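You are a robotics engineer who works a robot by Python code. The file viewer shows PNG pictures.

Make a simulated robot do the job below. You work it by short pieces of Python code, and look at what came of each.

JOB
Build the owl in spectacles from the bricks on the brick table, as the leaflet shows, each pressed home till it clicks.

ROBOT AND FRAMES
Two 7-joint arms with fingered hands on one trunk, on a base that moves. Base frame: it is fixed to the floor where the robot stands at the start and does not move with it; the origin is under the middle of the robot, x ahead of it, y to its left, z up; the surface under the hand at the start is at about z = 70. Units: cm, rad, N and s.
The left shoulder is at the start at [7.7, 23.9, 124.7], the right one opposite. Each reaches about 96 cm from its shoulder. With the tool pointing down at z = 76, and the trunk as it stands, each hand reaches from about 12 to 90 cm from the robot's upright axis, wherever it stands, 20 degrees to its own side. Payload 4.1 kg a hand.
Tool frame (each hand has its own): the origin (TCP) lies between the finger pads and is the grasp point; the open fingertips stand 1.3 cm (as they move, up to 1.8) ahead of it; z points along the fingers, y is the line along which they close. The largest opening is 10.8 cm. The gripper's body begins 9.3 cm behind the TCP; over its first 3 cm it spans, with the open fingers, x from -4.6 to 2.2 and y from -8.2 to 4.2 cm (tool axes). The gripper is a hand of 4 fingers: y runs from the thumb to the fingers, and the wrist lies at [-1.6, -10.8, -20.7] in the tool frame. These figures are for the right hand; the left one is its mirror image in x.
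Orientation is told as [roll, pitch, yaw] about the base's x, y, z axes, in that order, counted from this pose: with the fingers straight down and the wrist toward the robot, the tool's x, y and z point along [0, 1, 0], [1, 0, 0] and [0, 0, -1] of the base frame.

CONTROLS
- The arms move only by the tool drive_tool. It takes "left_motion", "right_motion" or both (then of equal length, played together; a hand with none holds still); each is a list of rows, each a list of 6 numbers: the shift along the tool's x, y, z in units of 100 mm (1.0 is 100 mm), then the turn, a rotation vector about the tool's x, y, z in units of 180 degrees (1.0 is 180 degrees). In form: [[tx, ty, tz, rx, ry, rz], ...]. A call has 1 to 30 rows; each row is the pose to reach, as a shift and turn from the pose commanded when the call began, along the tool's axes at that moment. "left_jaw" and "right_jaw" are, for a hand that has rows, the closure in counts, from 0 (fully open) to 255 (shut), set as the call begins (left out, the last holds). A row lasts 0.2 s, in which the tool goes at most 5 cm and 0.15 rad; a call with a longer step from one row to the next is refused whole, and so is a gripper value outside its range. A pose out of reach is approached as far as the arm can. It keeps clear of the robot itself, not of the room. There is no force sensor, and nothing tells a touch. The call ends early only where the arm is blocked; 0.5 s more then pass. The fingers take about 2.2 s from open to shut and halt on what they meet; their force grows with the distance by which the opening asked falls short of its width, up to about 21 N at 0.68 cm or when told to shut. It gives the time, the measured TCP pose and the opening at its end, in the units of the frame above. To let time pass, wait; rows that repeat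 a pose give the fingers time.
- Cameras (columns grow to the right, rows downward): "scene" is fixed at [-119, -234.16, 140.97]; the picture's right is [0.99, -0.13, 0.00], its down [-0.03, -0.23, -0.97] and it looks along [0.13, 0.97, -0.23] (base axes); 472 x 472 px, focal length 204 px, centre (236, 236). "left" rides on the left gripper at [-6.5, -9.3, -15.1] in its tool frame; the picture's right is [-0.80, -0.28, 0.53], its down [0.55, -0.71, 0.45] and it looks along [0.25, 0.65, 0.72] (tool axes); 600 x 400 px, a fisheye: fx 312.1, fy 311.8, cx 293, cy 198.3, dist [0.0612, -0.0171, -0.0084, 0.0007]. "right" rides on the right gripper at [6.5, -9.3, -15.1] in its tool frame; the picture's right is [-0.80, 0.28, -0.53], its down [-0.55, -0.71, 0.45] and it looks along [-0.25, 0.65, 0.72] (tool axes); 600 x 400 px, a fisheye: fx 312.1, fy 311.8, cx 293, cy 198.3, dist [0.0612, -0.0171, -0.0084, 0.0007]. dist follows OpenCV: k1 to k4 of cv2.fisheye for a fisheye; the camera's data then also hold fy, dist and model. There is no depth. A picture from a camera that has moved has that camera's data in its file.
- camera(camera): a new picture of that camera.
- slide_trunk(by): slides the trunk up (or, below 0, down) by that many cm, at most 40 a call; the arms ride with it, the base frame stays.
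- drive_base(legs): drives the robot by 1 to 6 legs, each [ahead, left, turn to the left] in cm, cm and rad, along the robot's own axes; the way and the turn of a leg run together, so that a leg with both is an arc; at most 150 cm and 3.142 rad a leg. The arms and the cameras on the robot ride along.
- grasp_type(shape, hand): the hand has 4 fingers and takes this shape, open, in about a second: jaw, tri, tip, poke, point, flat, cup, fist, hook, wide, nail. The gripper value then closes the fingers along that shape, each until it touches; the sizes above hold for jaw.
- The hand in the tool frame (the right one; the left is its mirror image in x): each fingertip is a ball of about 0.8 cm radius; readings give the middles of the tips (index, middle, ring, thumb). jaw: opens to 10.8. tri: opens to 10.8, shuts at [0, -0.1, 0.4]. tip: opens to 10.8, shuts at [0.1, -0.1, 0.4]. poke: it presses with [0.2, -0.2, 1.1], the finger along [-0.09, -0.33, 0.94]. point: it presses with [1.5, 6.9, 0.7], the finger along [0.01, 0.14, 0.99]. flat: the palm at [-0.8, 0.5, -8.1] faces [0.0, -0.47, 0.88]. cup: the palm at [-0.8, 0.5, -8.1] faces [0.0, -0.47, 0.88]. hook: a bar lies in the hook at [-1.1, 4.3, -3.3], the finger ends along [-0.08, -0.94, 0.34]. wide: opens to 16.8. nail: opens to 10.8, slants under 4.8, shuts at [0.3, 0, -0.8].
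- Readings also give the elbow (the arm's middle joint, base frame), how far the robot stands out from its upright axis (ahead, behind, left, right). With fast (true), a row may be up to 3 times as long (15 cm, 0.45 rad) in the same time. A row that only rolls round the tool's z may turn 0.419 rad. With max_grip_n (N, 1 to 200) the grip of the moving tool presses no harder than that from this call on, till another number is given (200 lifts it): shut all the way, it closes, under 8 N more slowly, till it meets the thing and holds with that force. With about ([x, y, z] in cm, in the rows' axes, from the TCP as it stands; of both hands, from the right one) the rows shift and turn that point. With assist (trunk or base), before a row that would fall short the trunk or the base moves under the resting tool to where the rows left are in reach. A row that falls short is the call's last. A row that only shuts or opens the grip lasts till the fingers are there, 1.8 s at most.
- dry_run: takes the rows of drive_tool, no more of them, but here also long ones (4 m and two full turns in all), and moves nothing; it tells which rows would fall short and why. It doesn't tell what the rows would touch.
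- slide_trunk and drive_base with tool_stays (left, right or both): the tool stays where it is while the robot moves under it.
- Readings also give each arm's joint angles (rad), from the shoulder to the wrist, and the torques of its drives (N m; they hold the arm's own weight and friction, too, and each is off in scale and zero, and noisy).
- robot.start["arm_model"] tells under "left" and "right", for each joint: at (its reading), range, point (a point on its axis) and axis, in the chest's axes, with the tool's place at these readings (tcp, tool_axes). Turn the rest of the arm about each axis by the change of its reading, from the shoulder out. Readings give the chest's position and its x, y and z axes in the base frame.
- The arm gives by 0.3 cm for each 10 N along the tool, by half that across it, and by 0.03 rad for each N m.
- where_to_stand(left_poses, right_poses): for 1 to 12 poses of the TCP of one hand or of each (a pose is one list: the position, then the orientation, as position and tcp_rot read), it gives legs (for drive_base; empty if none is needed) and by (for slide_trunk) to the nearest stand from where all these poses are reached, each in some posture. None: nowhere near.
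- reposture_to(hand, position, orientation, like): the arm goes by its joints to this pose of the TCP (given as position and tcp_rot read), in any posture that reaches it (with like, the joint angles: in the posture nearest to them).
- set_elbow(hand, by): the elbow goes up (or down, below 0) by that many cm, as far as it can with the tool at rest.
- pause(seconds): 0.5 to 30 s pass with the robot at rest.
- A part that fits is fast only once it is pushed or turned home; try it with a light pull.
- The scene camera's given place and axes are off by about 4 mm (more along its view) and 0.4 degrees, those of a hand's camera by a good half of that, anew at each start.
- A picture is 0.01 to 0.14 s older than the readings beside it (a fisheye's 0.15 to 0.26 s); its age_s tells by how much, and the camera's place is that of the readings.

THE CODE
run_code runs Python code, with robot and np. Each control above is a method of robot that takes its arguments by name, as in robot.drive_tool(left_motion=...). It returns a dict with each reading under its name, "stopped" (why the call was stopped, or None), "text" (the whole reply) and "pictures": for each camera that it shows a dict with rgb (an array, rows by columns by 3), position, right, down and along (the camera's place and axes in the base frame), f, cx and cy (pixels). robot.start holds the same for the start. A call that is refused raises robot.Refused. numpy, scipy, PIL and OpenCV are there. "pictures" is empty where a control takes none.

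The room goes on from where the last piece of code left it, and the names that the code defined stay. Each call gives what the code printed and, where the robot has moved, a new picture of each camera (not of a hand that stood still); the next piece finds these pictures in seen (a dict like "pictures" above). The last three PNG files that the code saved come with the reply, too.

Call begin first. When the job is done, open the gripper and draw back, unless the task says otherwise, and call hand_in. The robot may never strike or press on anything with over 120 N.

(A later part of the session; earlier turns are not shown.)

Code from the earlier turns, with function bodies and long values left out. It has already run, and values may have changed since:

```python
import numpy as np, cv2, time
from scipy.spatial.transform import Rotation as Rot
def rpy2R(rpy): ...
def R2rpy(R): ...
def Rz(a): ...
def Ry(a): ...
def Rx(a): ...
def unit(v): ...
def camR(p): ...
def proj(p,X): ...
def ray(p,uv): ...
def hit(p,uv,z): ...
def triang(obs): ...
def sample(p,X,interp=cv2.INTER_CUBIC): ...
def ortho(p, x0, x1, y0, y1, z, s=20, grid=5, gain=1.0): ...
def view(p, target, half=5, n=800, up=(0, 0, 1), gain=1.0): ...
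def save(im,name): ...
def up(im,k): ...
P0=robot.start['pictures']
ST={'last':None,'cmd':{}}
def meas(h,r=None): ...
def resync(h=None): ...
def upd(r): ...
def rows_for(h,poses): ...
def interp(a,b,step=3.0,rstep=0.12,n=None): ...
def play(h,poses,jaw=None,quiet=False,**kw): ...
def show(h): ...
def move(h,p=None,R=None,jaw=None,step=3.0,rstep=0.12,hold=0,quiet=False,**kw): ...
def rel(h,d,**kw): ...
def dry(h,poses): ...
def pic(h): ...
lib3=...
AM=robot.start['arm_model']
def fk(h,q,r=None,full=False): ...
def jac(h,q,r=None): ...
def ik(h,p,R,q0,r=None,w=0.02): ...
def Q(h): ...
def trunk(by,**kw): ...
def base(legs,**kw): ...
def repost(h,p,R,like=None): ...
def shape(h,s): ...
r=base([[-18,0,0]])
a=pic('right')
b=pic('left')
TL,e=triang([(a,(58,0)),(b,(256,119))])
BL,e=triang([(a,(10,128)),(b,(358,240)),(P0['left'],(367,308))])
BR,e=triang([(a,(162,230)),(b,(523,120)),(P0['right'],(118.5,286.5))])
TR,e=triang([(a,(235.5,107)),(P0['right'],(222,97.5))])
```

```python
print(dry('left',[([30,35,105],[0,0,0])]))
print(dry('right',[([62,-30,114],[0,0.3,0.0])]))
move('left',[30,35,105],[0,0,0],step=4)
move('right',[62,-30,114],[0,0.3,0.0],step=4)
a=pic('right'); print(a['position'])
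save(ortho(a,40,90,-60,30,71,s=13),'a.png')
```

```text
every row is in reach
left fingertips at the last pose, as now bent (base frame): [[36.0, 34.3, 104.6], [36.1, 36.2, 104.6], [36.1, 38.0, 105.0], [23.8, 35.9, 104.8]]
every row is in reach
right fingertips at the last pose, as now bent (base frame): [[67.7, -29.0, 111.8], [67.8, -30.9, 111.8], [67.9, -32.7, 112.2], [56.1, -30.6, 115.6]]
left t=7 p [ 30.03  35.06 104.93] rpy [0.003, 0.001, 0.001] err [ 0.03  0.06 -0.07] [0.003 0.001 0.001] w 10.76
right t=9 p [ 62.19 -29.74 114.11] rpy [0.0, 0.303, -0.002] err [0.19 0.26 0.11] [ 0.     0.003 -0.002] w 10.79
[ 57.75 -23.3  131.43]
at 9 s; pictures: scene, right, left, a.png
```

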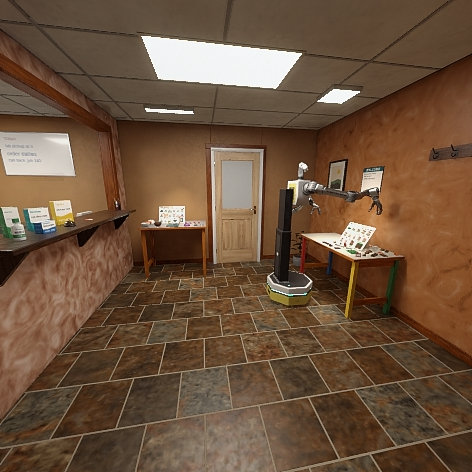

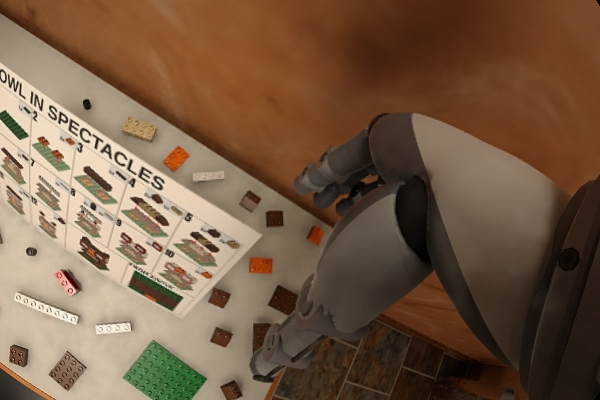

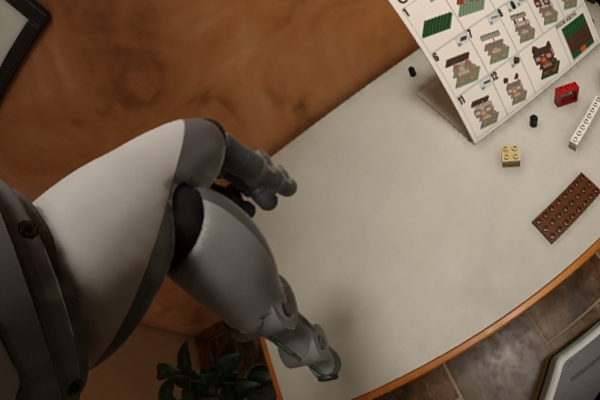

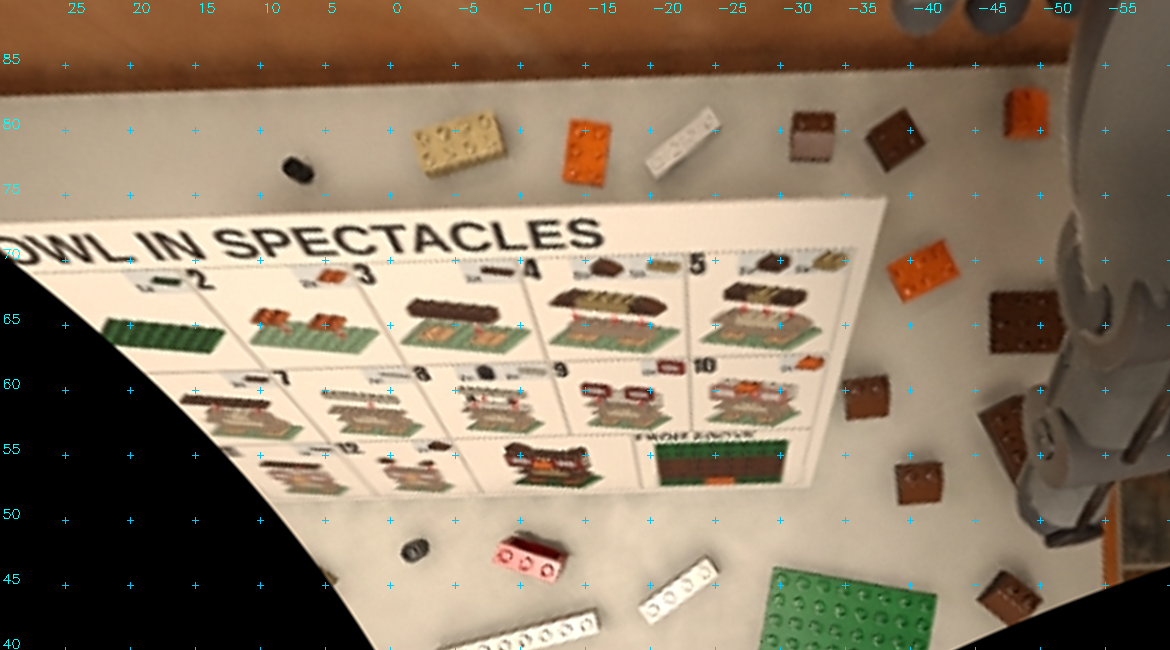

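```python
A_behind=a
move('right',[40,-30,110],[0,0,0],step=4)
r=shape('right','fist'); print(r['right_fingertips'])
CAM={'right':np.array([6.5,-9.3,-15.1]),'left':np.array([-6.5,-9.3,-15.1])}
LO=np.array([51.2,9.2,70.8]); LU=unit([1.1,-41.7,0]); LV=unit([14.6,0.4,26.4]); LV=unit(LV-LU*(LU@LV)); LN=np.cross(LU,LV); print(LN)
def Lp(u,v): return LO+LU*u+LV*v
import itertools
fistbox=np.array(list(itertools.product([-5.1,2.6],[-5.6,4.4],[-14,-1.2])))
def viewpose(target,dist,R,dtool):
    c=target-dist*(R@unit(dtool)); return c-R@CAM['right']
Rv=rpy2R([0,-0.55,-0.3]); dt=[0.2,0.45,0.87]
print(Rv@unit(dt))
poses=[]
for v in [21,12.5,5]:
  for u in [5,21,37]:
    p=viewpose(Lp(u,v),20,Rv,dt); B=p+fistbox@Rv.T
    print(u,v,p.round(1),'clear',((B-LO)@LN).min().round(1),'minz',B[:,2].min().round(1),'wrist',(p+Rv@[-1.6,-10.8,-20.7]).round(1))
    poses.append((p,Rv))
print(dry('right',poses))
```

```text
right t=12 p [ 40.05 -30.01 109.78] rpy [-0.001, 0.003, 0.003] err [ 0.05 -0.01 -0.22] [-0.001  0.003  0.003] w 10.79
[[0.92, 3.35, -0.62], [-1.06, -0.91, -5.68], [-2.64, -1.05, -6.6], [1.14, 3.83, -2.05]]
[-0.8747127  -0.02307396  0.48409223]
[ 0.86029137 -0.05670615 -0.5066391 ]
5 21 [57.5 -5.3 91.3] clear 3.1 minz 89.4 wrist [ 37.9  -0.9 103.3]
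21 21 [ 57.9 -21.3  91.3] clear 3.1 minz 89.4 wrist [ 38.3 -16.9 103.3]
37 21 [ 58.3 -37.3  91.3] clear 3.1 minz 89.4 wrist [ 38.7 -32.9 103.3]
5 12.5 [53.4 -5.4 83.9] clear 3.1 minz 82.0 wrist [33.8 -1.  95.9]
21 12.5 [ 53.8 -21.4  83.9] clear 3.1 minz 82.0 wrist [ 34.2 -17.   95.9]
37 12.5 [ 54.2 -37.4  83.9] clear 3.1 minz 82.0 wrist [ 34.6 -33.   95.9]
5 5 [49.7 -5.5 77.3] clear 3.1 minz 75.4 wrist [30.1 -1.1 89.3]
21 5 [ 50.2 -21.5  77.3] clear 3.1 minz 75.4 wrist [ 30.6 -17.1  89.3]
37 5 [ 50.6 -37.5  77.3] clear 3.1 minz 75.4 wrist [ 31.  -33.1  89.3]
every row is in reach
right fingertips at the last pose, as now bent (base frame): [[53.3, -37.4, 79.6], [46.7, -37.4, 81.7], [45.6, -38.7, 82.4], [53.1, -37.1, 81.0]]
at 13 s; pictures: scene, right
```

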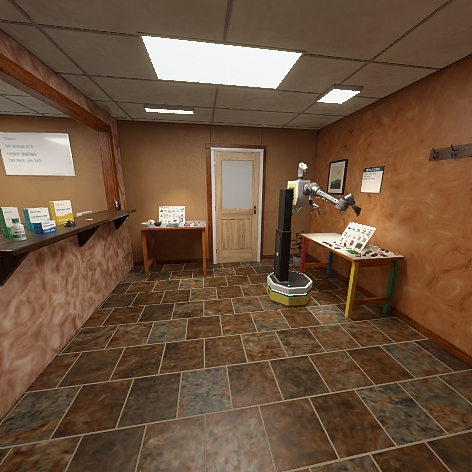

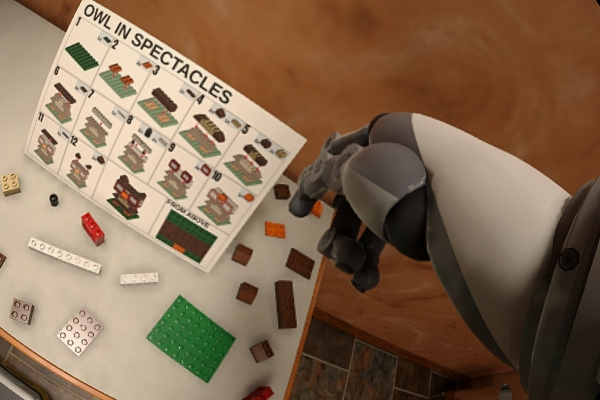

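```python
r=upd(robot.pause(seconds=1)); print(r['right_fingertips'])
def leaf(p,u0,u1,v0,v1,s=60):
    us=u0+(np.arange(int((u1-u0)*s))+.5)/s; vs=v1-(np.arange(int((v1-v0)*s))+.5)/s
    return sample(p,LO+us[None,:,None]*LU+vs[:,None,None]*LV,cv2.INTER_LANCZOS4)
LP={}
move('right',viewpose(Lp(37,21),26,Rv,dt),Rv)
move('right',viewpose(Lp(37,21),21,Rv,dt),Rv)
a=pic('right');LP[(37,21)]=a
save(leaf(a,20,43,8,31,50),'a.png')
tips=meas('right')[0]+np.array(ST['last']['right_fingertips'])@Rv.T; print((tips-LO)@LN)
```

```text
[[0.76, 1.47, -1.3], [-1.07, -0.66, -6.24], [-2.74, -1.1, -6.82], [0.75, 1.81, -2.5]]
right t=17 p [ 53.25 -37.    94.31] rpy [-0.003, -0.548, -0.3] err [ 0.09 -0.07 -0.03] [-0.002  0.003 -0.002] w 0.02
right t=18 p [ 57.51 -37.24  91.78] rpy [-0.004, -0.548, -0.3] err [ 0.04 -0.03 -0.02] [-0.003  0.003 -0.002] w 0.02
[ 5.92811391 11.58642642 12.745127    6.79180774]
at 18 s; pictures: scene, right, a.png
```

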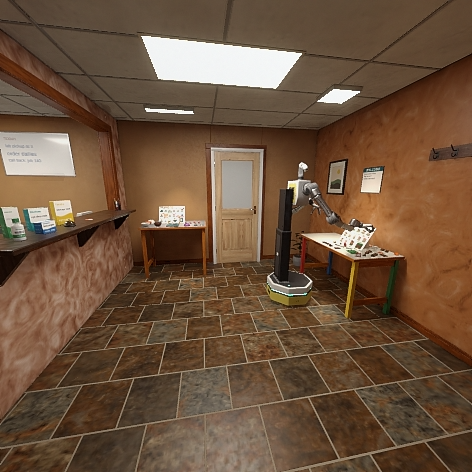

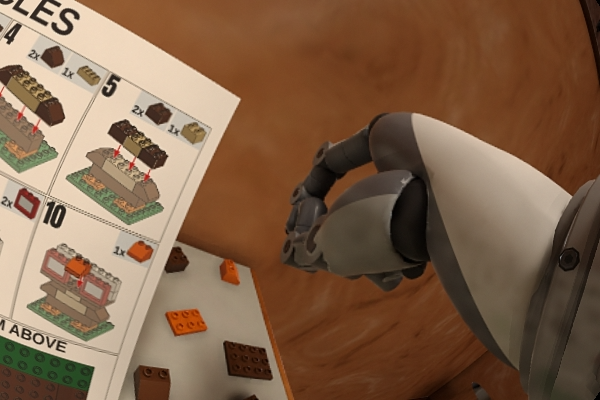

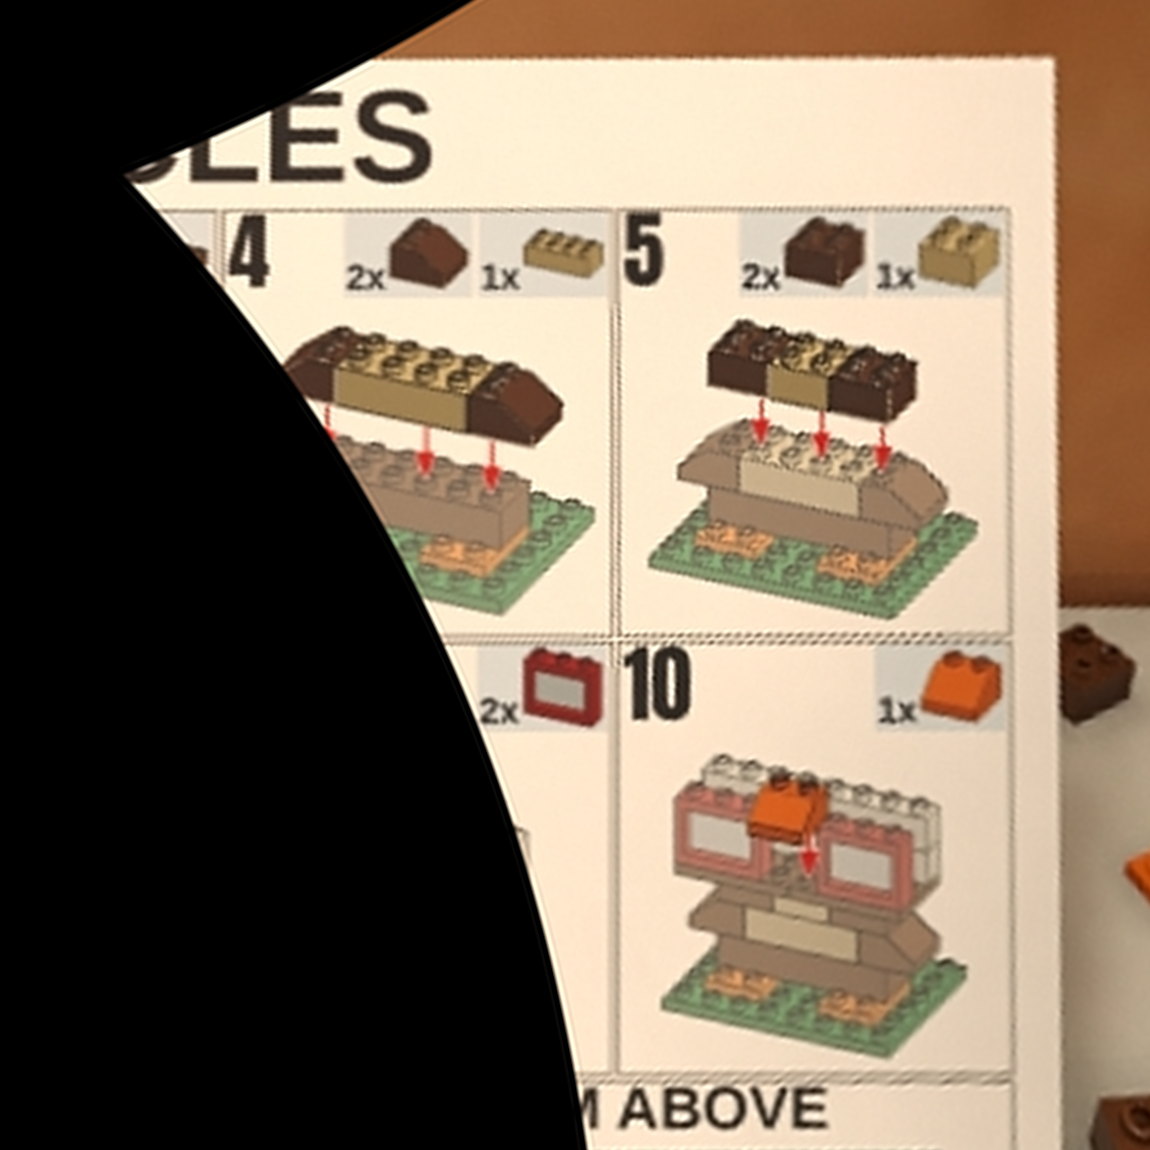

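```python
for v,us in [(21,[37,29,21,13,5]),(13,[5,13,21,29,37]),(7,[36,28,21,13,5])]:
    for u in us:
        r=move('right',viewpose(Lp(u+1,v),19,Rv,dt),Rv,quiet=True,step=2.5)
        assert not r['stopped']
        robot.pause(seconds=0.5)
        LP[(u,v)]=pic('right')
move('right',viewpose(Lp(6,12),28,Rv,dt),Rv)
def panel(u,v,vc,s=75,h=4.5): return leaf(LP[(u,v)],u-h,u+h,vc-h,vc+h,s)
save(np.hstack([panel(5,21,22.5),panel(13,21,22.5)]),'a.png')
save(np.hstack([panel(21,21,22.5),panel(29,21,22.5)]),'b.png')
save(np.hstack([panel(37,21,22.5),panel(5,13,13.8)]),'c.png')
```

```text
right t=48 p [46.22 -5.76 87.52] rpy [-0.003, -0.547, -0.298] err [-0.05  0.18  0.05] [-0.002  0.004  0.   ] w 0.02
at 48 s; pictures: scene, right, a.png, b.png, c.png
```

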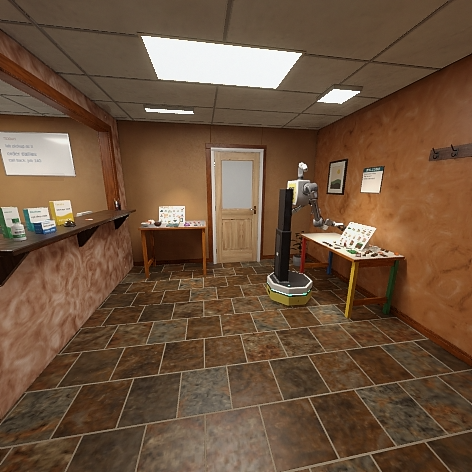

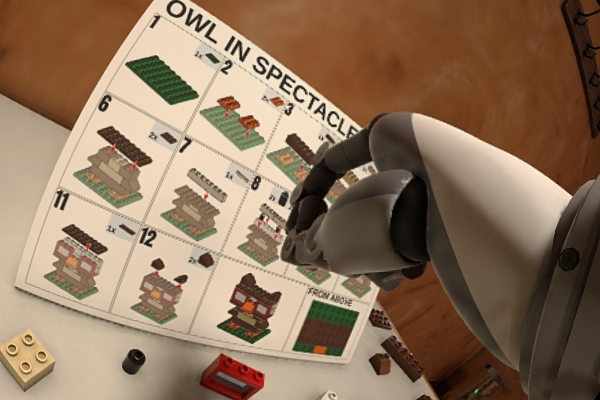

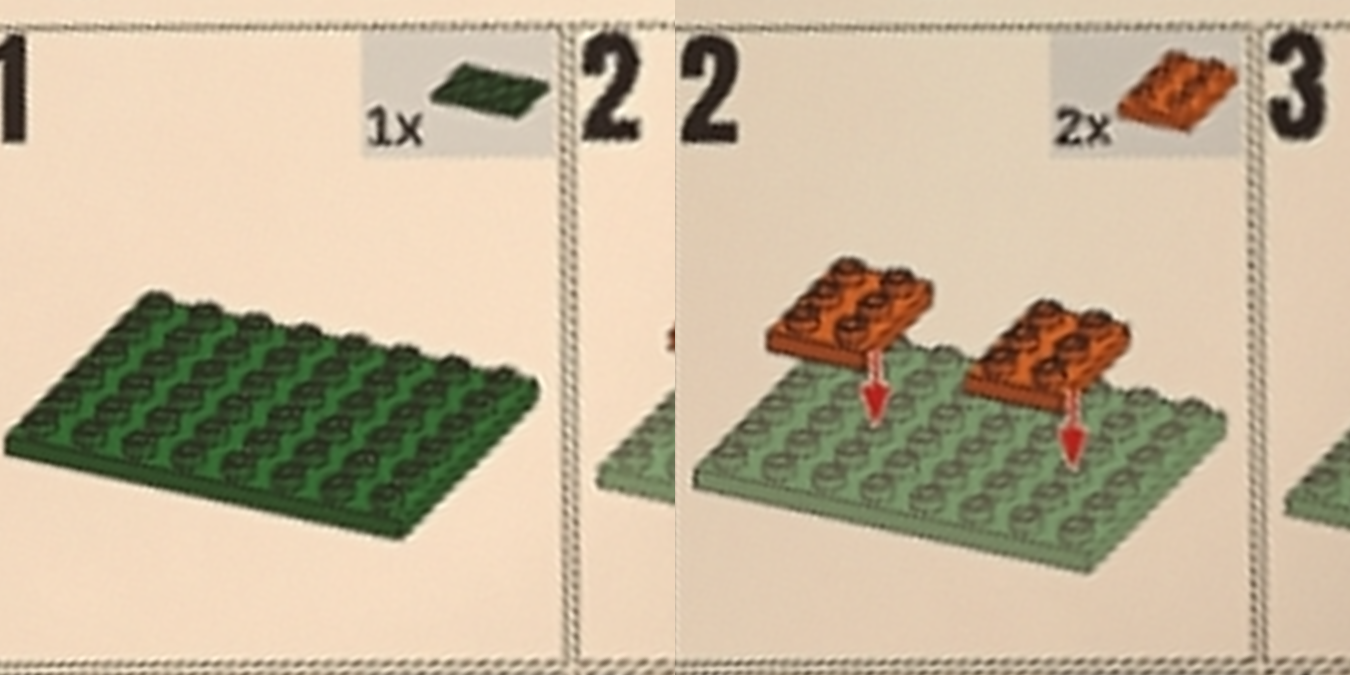

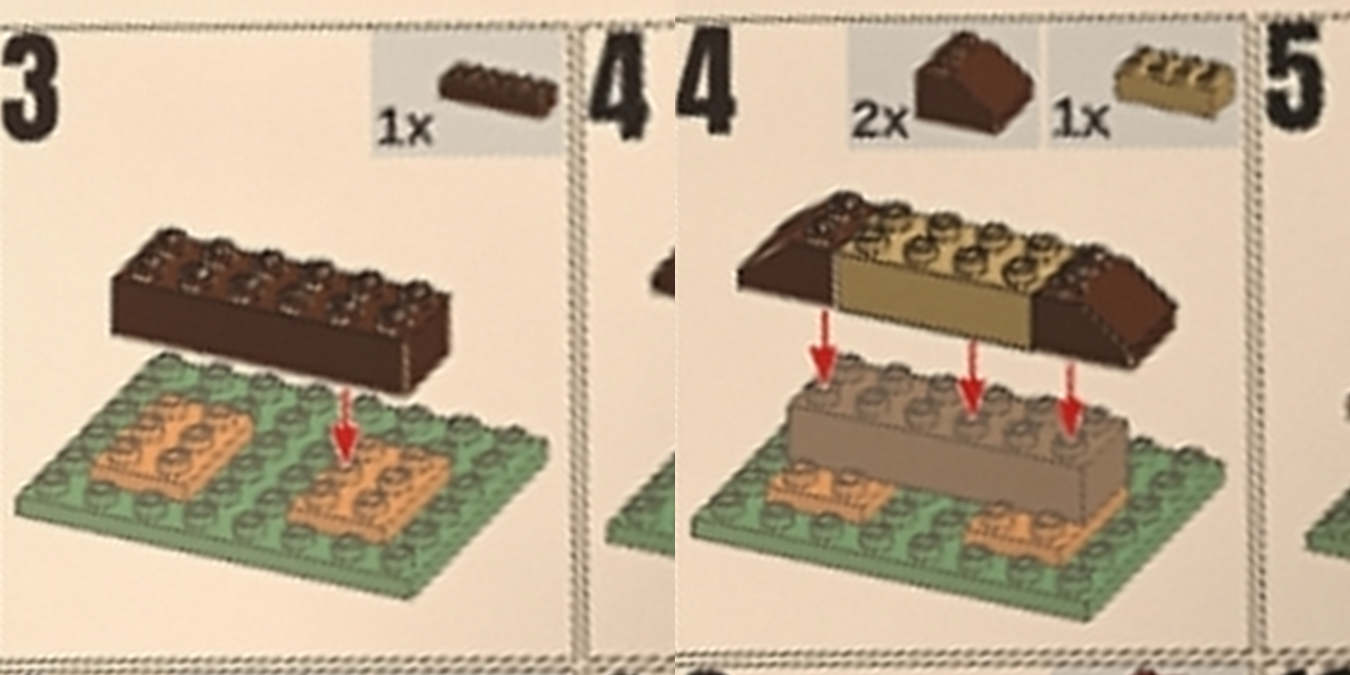

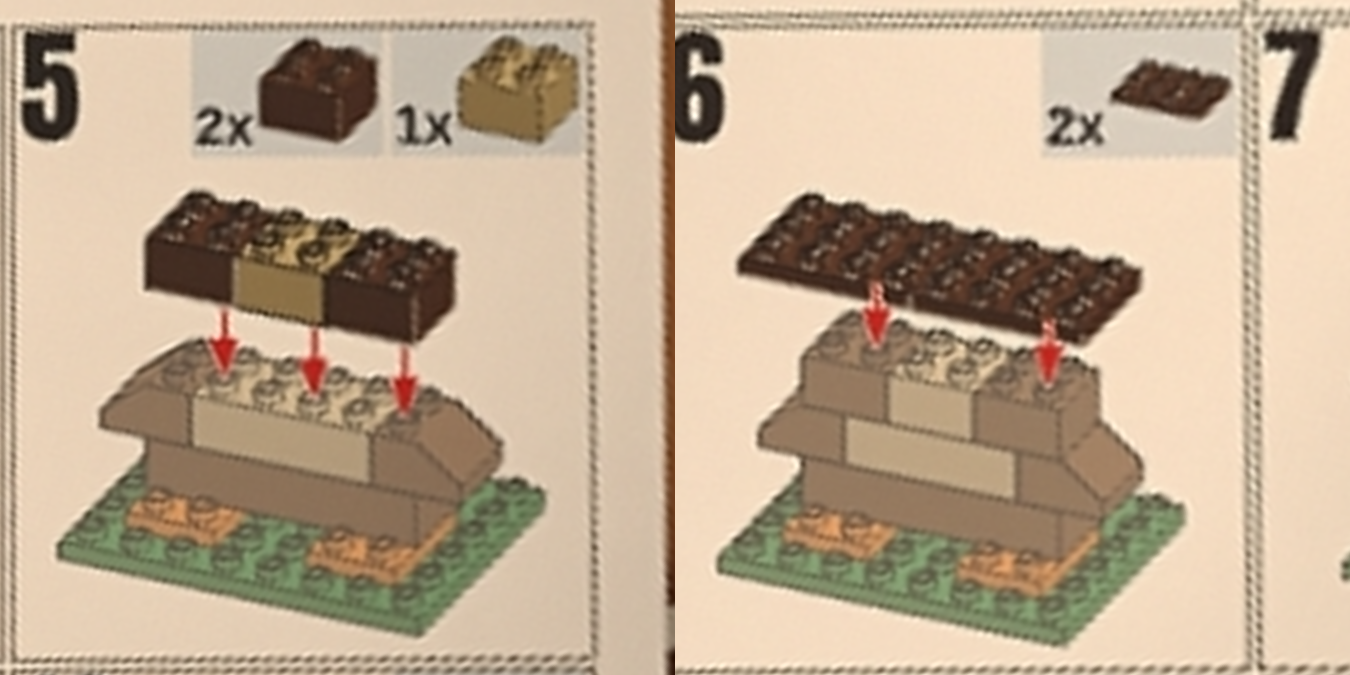

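```python
save(np.hstack([panel(13,13,13.8,85),panel(21,13,13.8,85)]),'a.png')
save(np.hstack([panel(29,13,13.8,85),panel(37,13,13.8,85)]),'b.png')
save(np.hstack([panel(5,7,5.2,85),panel(13,7,5.2,85)]),'c.png')
```

```text
at 48 s; pictures: a.png, b.png, c.png
```

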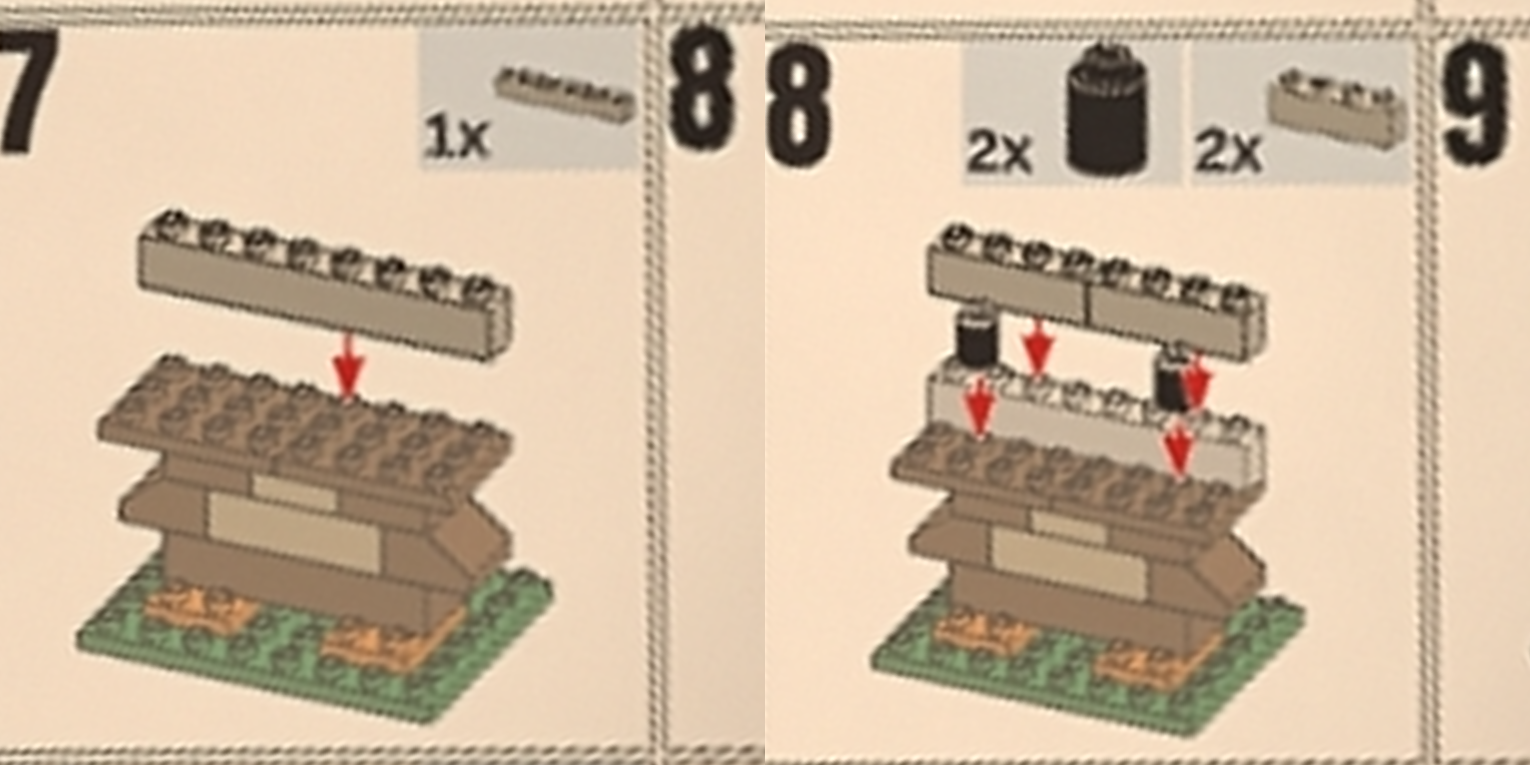

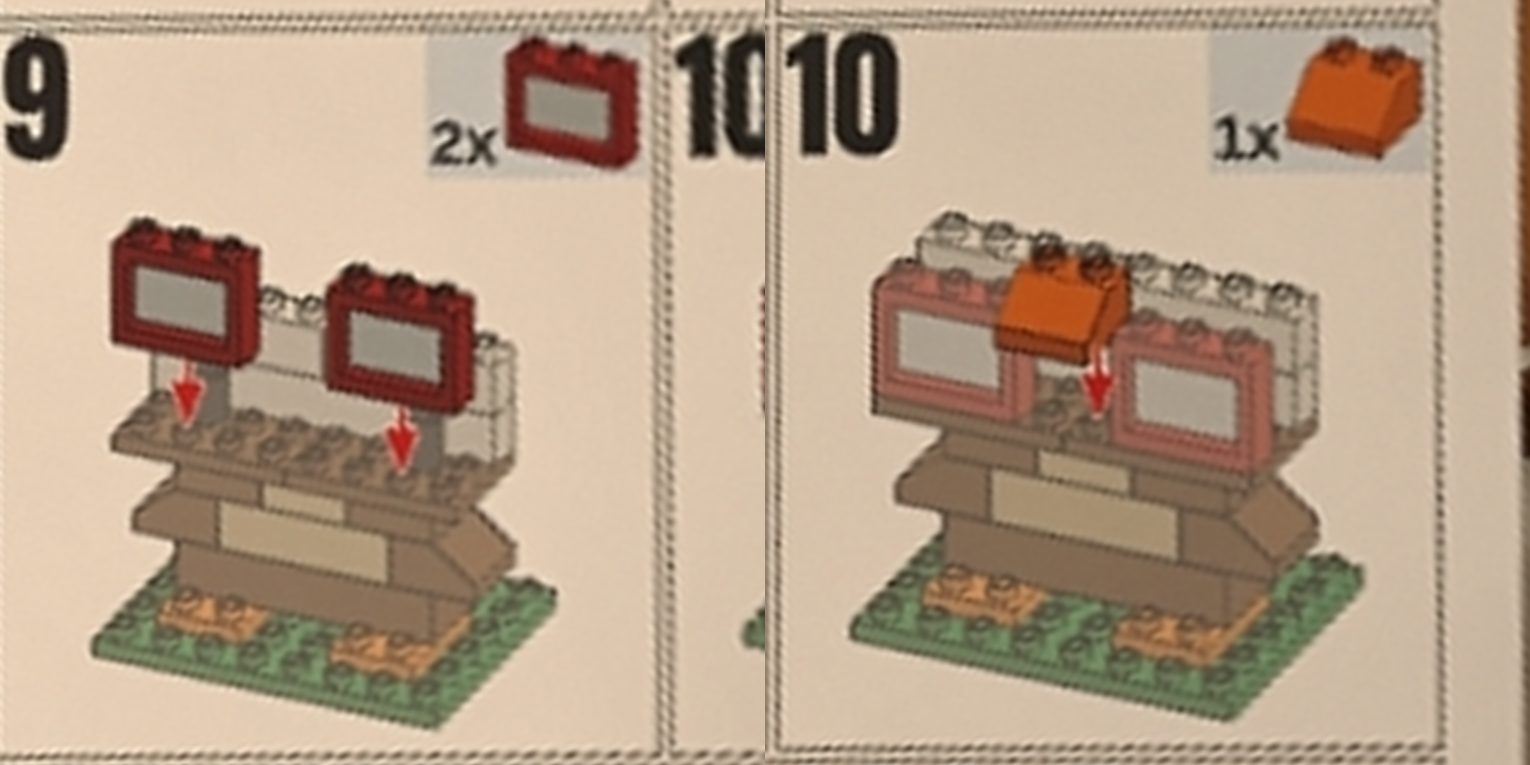

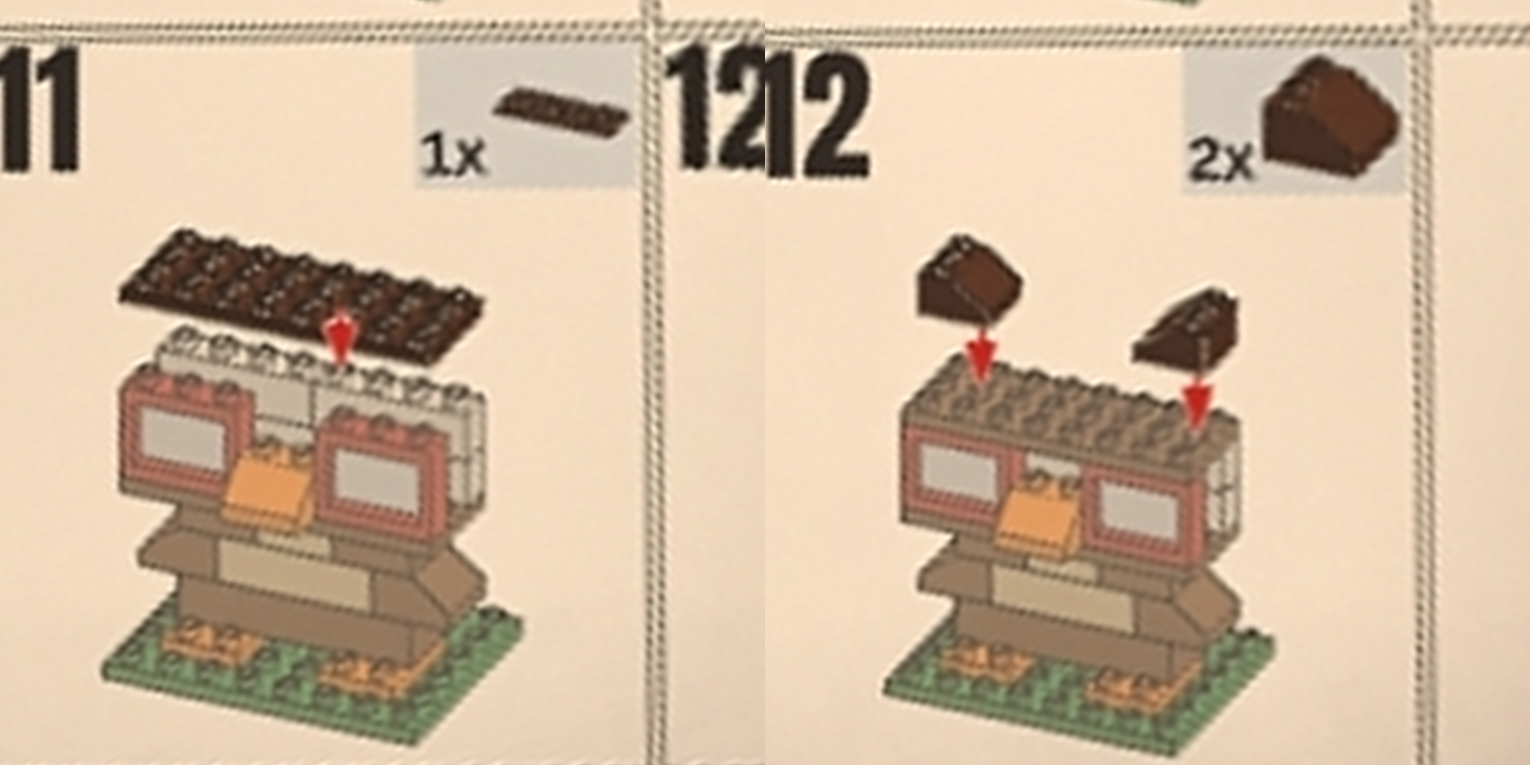

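```python
save(leaf(LP[(21,7)],16.5,29.5,0,10,90),'a.png')
save(leaf(LP[(36,7)],28,42,0,10,80),'b.png')
```

```text
at 48 s; pictures: a.png, b.png
```

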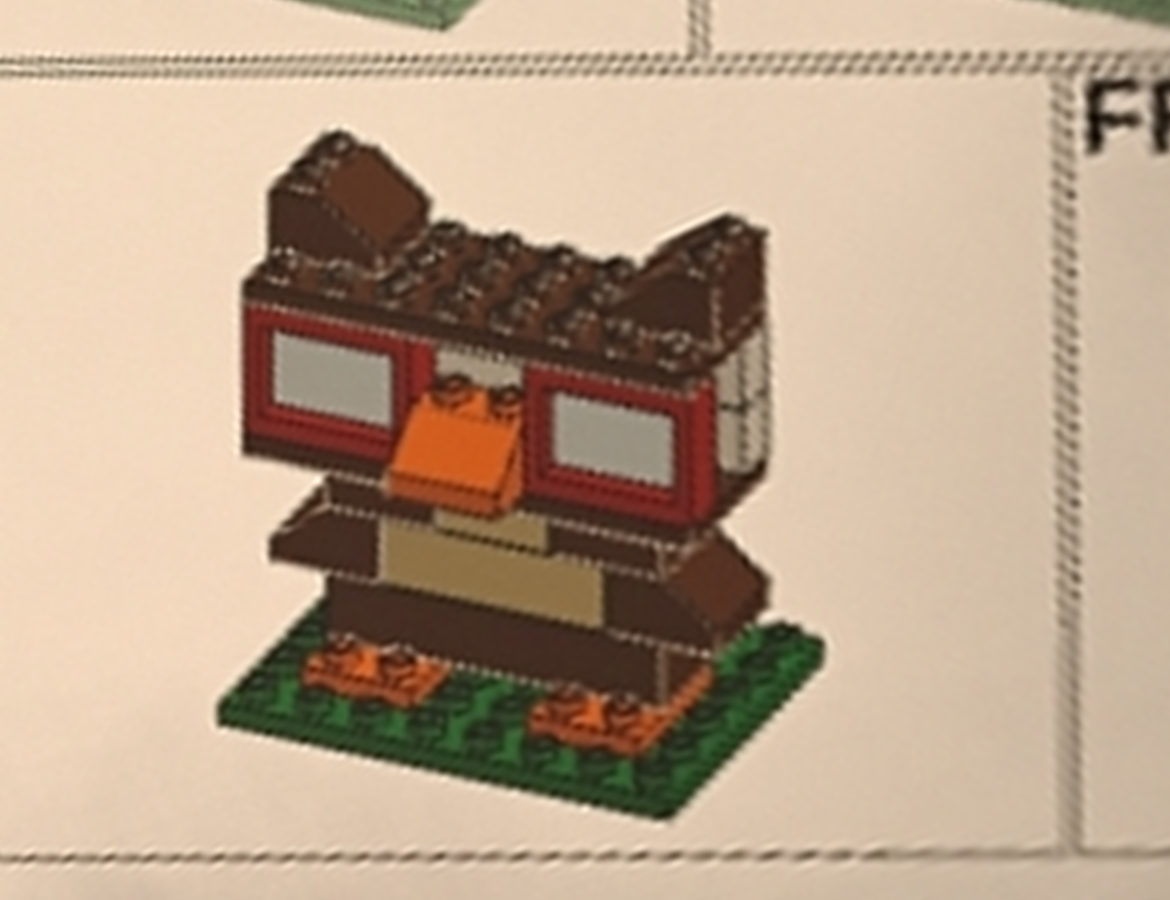

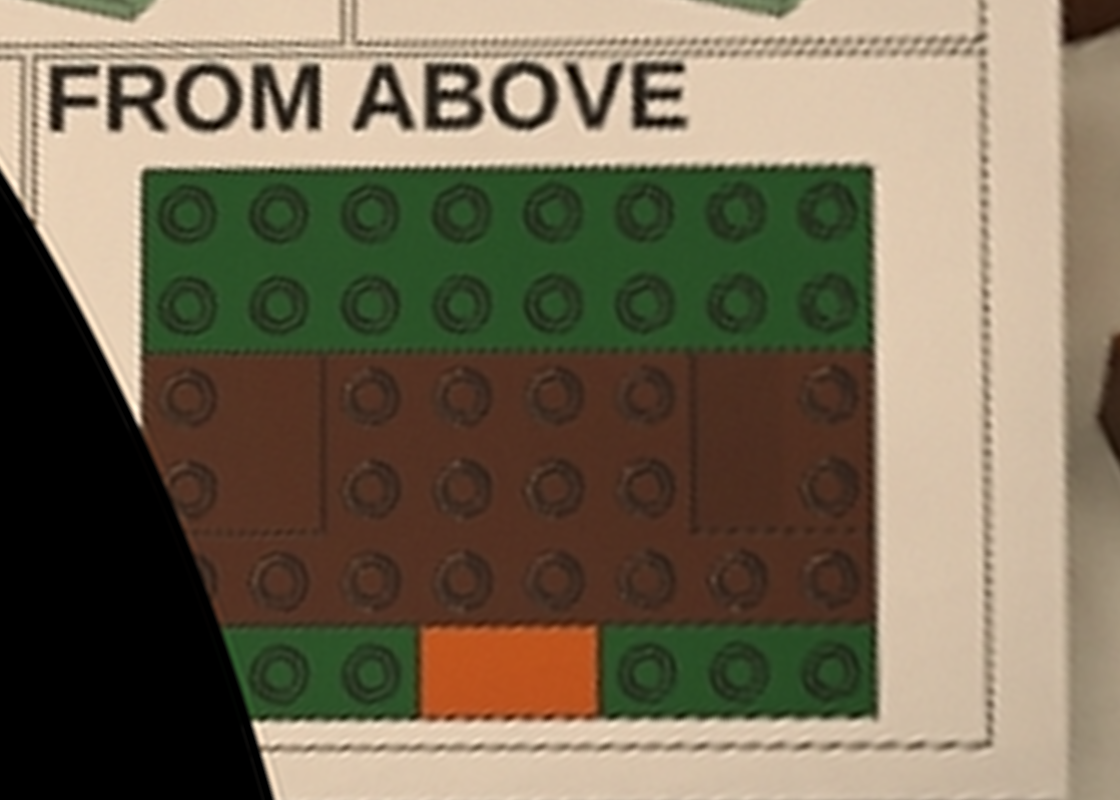

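```python
move('right',[38,-30,92],[0,0,0])
shape('right','tri')
move('right',[38,-37,82],[0,0,0],jaw=160)
robot.pause(seconds=0.5)
a=pic('right'); print(ST['last']['right_fingertips'],Q('right'),ST['last']['right_elbow'])
save(up(a['rgb'],2.5),'a.png')
save(ortho(a,32,48,-45,-25,71.3,s=50,grid=2),'b.png')
```

```text
right t=50 p [ 38.03 -29.99  92.09] rpy [-0.005, 0.002, 0.002] err [0.03 0.01 0.09] [-0.005  0.002  0.002] w 0.02
right t=53 p [ 37.92 -37.1   82.13] rpy [-0.003, 0.002, 0.002] err [-0.08 -0.1   0.13] [-0.003  0.002  0.002] w 4.24
[[0.87, 2.71, 0.45], [-0.87, 2.81, 0.43], [-2.68, -0.83, -5.94], [-0.24, -2.89, 0.31]] [ 0.089  0.745 -0.602  1.665  0.225 -0.806  0.766] [-4.5, -48.27, 110.4]
at 53 s; pictures: scene, right, a.png, b.png
```

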